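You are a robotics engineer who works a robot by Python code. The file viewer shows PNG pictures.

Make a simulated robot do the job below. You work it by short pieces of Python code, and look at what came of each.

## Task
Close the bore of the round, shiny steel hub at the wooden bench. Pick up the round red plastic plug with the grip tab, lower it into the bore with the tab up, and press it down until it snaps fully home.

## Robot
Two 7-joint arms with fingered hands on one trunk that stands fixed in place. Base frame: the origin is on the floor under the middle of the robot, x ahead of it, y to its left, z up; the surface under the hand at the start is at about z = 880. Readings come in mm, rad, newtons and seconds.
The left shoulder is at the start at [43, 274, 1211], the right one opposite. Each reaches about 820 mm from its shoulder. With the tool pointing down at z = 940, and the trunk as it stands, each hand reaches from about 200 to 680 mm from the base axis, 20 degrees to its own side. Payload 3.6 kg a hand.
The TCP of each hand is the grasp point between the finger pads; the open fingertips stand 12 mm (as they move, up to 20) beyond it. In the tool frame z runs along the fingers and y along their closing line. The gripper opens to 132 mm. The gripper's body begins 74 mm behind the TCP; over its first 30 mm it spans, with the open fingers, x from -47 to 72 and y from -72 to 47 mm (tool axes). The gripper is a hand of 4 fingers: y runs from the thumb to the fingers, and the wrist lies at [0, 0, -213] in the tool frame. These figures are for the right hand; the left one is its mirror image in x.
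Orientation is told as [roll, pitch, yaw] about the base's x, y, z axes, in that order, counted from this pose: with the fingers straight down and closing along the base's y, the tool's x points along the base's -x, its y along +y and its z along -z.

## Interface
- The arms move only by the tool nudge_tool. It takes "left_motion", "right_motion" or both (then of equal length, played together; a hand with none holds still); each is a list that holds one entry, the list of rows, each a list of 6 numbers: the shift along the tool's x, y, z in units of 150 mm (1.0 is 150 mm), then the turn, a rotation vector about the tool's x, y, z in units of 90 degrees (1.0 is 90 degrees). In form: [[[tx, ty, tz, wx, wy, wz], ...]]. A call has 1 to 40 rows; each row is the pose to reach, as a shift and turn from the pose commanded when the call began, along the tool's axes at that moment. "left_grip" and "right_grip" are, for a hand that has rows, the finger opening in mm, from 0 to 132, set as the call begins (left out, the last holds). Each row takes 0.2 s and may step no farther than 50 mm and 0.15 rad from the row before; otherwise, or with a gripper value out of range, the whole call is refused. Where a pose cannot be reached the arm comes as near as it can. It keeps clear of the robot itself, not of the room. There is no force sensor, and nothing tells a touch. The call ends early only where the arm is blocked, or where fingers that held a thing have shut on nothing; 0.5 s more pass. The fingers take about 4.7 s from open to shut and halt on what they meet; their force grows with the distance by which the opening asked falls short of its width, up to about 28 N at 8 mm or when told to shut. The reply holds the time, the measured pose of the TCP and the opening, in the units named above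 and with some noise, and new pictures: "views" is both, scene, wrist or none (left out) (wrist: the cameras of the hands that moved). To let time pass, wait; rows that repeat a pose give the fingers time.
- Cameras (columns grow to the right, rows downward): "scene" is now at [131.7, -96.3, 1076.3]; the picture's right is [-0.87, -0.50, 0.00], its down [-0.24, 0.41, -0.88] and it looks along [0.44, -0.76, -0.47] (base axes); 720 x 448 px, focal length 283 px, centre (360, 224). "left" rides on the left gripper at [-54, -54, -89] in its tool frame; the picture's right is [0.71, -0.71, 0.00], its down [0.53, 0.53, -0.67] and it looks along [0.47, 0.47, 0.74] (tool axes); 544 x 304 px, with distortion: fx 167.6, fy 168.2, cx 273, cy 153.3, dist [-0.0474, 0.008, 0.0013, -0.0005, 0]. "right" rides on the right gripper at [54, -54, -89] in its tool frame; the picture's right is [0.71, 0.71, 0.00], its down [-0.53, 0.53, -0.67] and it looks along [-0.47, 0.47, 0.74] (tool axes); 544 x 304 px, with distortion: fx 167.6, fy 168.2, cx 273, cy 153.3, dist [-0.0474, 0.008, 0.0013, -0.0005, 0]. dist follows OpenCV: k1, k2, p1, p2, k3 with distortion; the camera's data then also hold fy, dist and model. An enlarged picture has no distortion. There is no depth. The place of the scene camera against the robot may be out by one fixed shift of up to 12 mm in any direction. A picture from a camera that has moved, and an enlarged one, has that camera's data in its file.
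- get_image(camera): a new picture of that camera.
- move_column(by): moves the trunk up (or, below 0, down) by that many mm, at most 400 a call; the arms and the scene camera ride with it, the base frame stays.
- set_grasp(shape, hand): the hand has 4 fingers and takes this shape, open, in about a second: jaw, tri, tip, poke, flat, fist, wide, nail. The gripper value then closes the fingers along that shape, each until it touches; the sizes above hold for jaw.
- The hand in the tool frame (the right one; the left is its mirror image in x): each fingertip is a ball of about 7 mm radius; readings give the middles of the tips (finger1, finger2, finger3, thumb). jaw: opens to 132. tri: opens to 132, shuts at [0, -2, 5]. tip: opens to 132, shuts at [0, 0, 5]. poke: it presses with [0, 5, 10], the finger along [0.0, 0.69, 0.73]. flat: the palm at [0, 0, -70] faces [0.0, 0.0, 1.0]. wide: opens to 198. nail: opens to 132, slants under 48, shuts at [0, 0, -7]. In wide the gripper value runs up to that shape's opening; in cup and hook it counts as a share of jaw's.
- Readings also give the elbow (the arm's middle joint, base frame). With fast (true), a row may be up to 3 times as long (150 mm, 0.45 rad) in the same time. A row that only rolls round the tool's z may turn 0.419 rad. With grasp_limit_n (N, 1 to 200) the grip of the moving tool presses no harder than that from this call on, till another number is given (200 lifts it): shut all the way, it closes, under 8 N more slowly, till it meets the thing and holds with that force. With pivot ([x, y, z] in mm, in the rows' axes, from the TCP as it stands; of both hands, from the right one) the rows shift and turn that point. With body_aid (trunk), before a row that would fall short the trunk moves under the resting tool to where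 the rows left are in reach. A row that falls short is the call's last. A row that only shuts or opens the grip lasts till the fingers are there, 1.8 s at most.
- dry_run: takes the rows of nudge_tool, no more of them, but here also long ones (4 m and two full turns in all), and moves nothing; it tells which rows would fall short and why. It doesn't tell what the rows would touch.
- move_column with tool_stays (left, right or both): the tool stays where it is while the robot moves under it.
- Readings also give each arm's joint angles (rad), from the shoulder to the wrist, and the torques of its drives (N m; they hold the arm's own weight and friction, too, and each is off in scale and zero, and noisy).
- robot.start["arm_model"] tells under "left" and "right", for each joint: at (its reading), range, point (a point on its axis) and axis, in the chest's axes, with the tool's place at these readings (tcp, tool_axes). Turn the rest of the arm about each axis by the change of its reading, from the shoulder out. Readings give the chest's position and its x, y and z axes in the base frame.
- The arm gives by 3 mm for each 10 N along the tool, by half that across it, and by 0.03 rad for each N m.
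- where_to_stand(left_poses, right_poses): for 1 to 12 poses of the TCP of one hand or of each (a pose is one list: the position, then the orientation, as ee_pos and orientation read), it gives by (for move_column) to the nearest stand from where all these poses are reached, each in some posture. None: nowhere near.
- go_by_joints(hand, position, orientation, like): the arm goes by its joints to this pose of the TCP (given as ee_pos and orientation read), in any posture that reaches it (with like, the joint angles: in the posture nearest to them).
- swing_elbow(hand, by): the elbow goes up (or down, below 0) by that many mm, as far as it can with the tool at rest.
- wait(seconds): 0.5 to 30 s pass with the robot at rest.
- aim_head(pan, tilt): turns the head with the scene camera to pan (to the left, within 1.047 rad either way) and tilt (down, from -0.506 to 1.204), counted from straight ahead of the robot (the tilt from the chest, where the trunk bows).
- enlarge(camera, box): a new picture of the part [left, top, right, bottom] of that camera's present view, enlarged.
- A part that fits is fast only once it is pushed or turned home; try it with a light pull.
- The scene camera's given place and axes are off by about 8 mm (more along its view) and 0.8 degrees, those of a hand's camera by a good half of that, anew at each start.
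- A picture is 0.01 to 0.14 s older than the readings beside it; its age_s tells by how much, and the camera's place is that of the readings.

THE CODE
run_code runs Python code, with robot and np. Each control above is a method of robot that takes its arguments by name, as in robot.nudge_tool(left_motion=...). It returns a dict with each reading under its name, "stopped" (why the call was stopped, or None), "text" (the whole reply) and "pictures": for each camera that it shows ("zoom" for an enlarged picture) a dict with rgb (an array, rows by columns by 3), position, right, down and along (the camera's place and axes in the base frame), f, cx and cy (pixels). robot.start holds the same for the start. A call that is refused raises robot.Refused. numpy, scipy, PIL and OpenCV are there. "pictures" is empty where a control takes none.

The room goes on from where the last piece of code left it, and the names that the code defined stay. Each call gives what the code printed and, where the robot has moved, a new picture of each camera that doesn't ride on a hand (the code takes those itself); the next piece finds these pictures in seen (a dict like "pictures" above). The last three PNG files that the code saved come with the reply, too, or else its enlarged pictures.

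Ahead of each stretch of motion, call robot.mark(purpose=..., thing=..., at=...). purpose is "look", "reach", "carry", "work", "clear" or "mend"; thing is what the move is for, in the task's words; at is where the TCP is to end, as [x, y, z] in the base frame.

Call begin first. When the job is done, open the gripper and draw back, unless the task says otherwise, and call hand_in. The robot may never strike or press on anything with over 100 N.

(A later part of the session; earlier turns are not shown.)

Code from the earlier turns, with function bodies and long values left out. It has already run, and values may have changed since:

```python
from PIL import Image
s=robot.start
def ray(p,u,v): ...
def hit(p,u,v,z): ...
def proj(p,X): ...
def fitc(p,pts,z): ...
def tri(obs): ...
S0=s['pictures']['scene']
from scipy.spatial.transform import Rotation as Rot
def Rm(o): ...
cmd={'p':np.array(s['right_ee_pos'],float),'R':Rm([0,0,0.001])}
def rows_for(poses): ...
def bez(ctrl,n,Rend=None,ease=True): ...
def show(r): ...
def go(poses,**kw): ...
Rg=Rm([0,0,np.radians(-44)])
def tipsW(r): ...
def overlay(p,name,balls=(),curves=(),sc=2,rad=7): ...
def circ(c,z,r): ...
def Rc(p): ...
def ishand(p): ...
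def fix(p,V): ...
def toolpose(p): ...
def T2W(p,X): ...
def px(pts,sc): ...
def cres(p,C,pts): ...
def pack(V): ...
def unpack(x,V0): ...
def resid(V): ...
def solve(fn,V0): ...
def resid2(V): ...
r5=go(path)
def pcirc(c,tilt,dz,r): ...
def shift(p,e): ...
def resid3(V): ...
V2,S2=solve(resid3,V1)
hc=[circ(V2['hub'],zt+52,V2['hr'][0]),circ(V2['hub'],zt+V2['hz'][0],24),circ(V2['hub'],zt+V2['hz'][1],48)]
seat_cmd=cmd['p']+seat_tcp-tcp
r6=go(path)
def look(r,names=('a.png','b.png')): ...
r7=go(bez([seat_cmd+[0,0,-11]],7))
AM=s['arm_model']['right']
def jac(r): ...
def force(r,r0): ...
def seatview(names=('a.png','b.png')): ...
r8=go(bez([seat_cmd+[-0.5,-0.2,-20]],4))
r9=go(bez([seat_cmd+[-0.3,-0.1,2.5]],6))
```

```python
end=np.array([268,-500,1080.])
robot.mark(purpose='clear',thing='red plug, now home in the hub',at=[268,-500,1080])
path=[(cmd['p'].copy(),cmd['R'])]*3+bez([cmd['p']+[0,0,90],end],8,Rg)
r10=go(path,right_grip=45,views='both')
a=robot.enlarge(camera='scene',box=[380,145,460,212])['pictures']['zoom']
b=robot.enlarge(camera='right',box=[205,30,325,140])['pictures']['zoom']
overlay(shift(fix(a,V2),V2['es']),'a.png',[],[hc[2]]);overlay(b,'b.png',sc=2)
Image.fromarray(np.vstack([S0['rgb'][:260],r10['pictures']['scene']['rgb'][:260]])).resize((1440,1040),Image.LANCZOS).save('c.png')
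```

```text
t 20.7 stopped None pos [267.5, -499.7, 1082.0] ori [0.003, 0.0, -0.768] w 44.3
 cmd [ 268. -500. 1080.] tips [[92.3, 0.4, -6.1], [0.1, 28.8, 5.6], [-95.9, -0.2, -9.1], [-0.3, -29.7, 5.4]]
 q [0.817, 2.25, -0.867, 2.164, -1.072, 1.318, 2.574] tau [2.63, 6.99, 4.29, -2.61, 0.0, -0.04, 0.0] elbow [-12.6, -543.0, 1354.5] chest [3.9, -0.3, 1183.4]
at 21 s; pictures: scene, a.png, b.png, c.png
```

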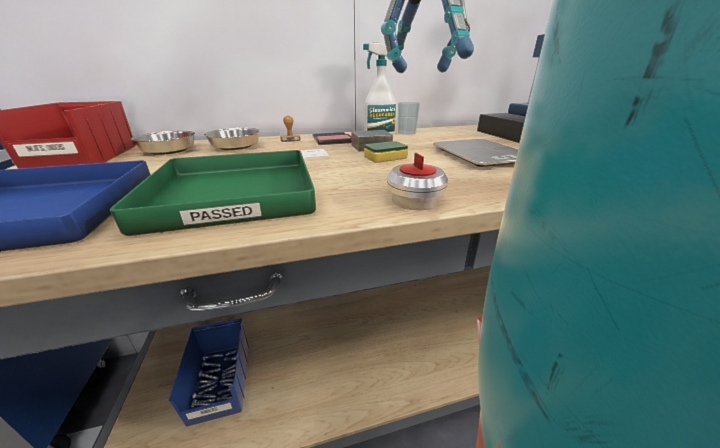

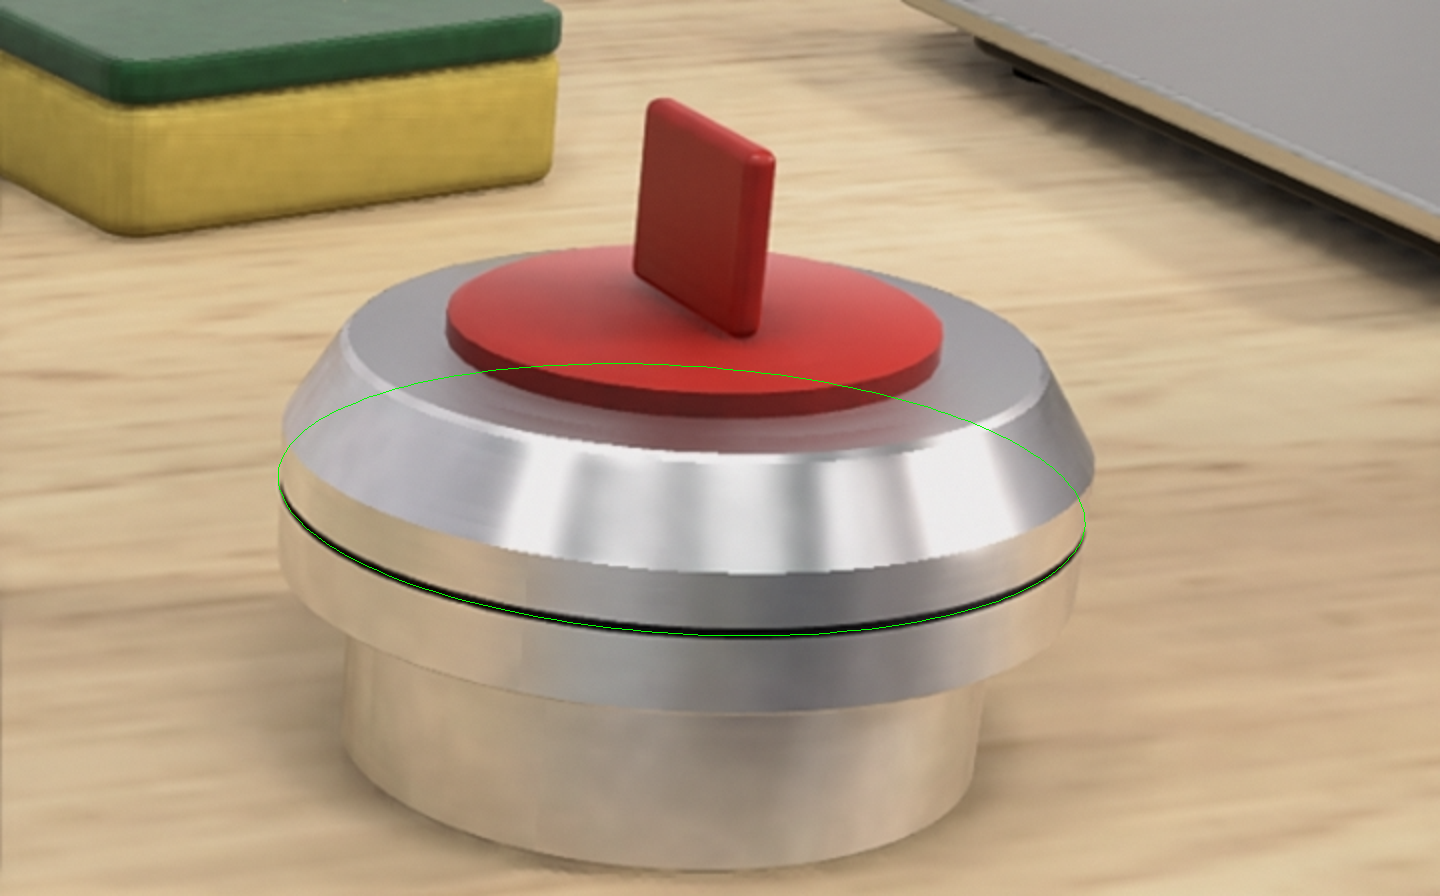

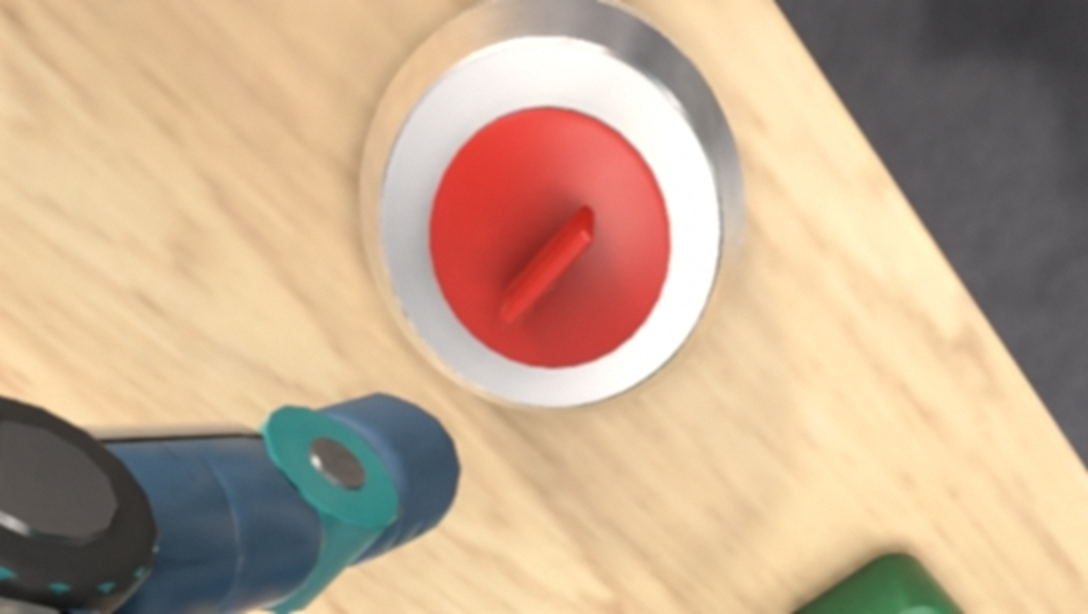

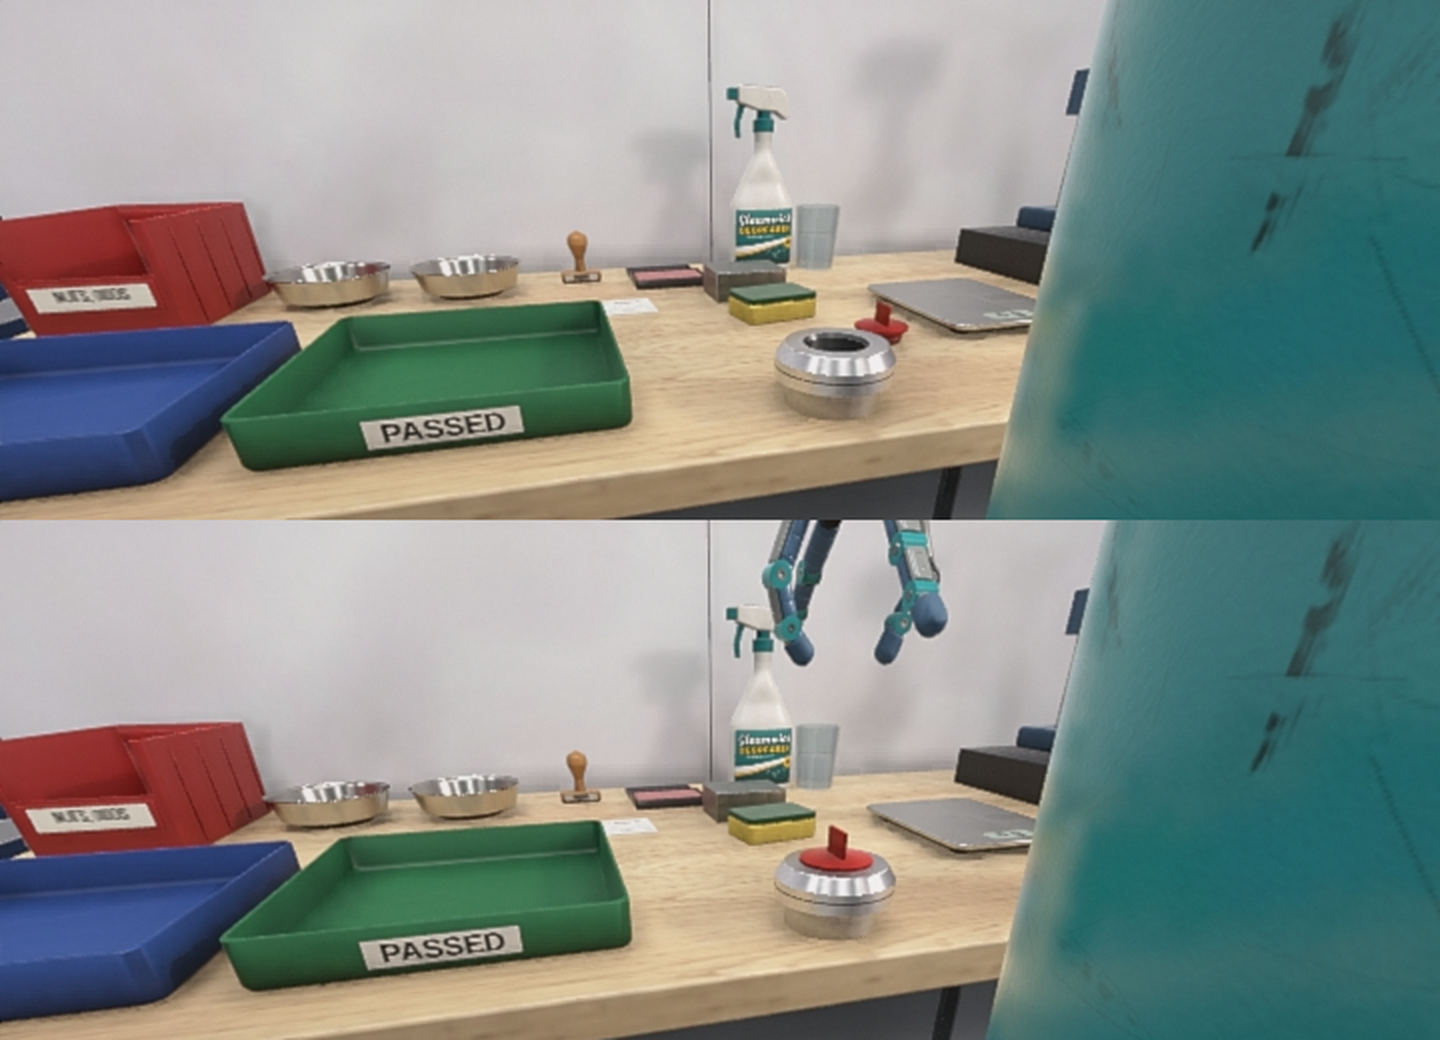

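Request:
hand_in()

```text
Handed in.
```

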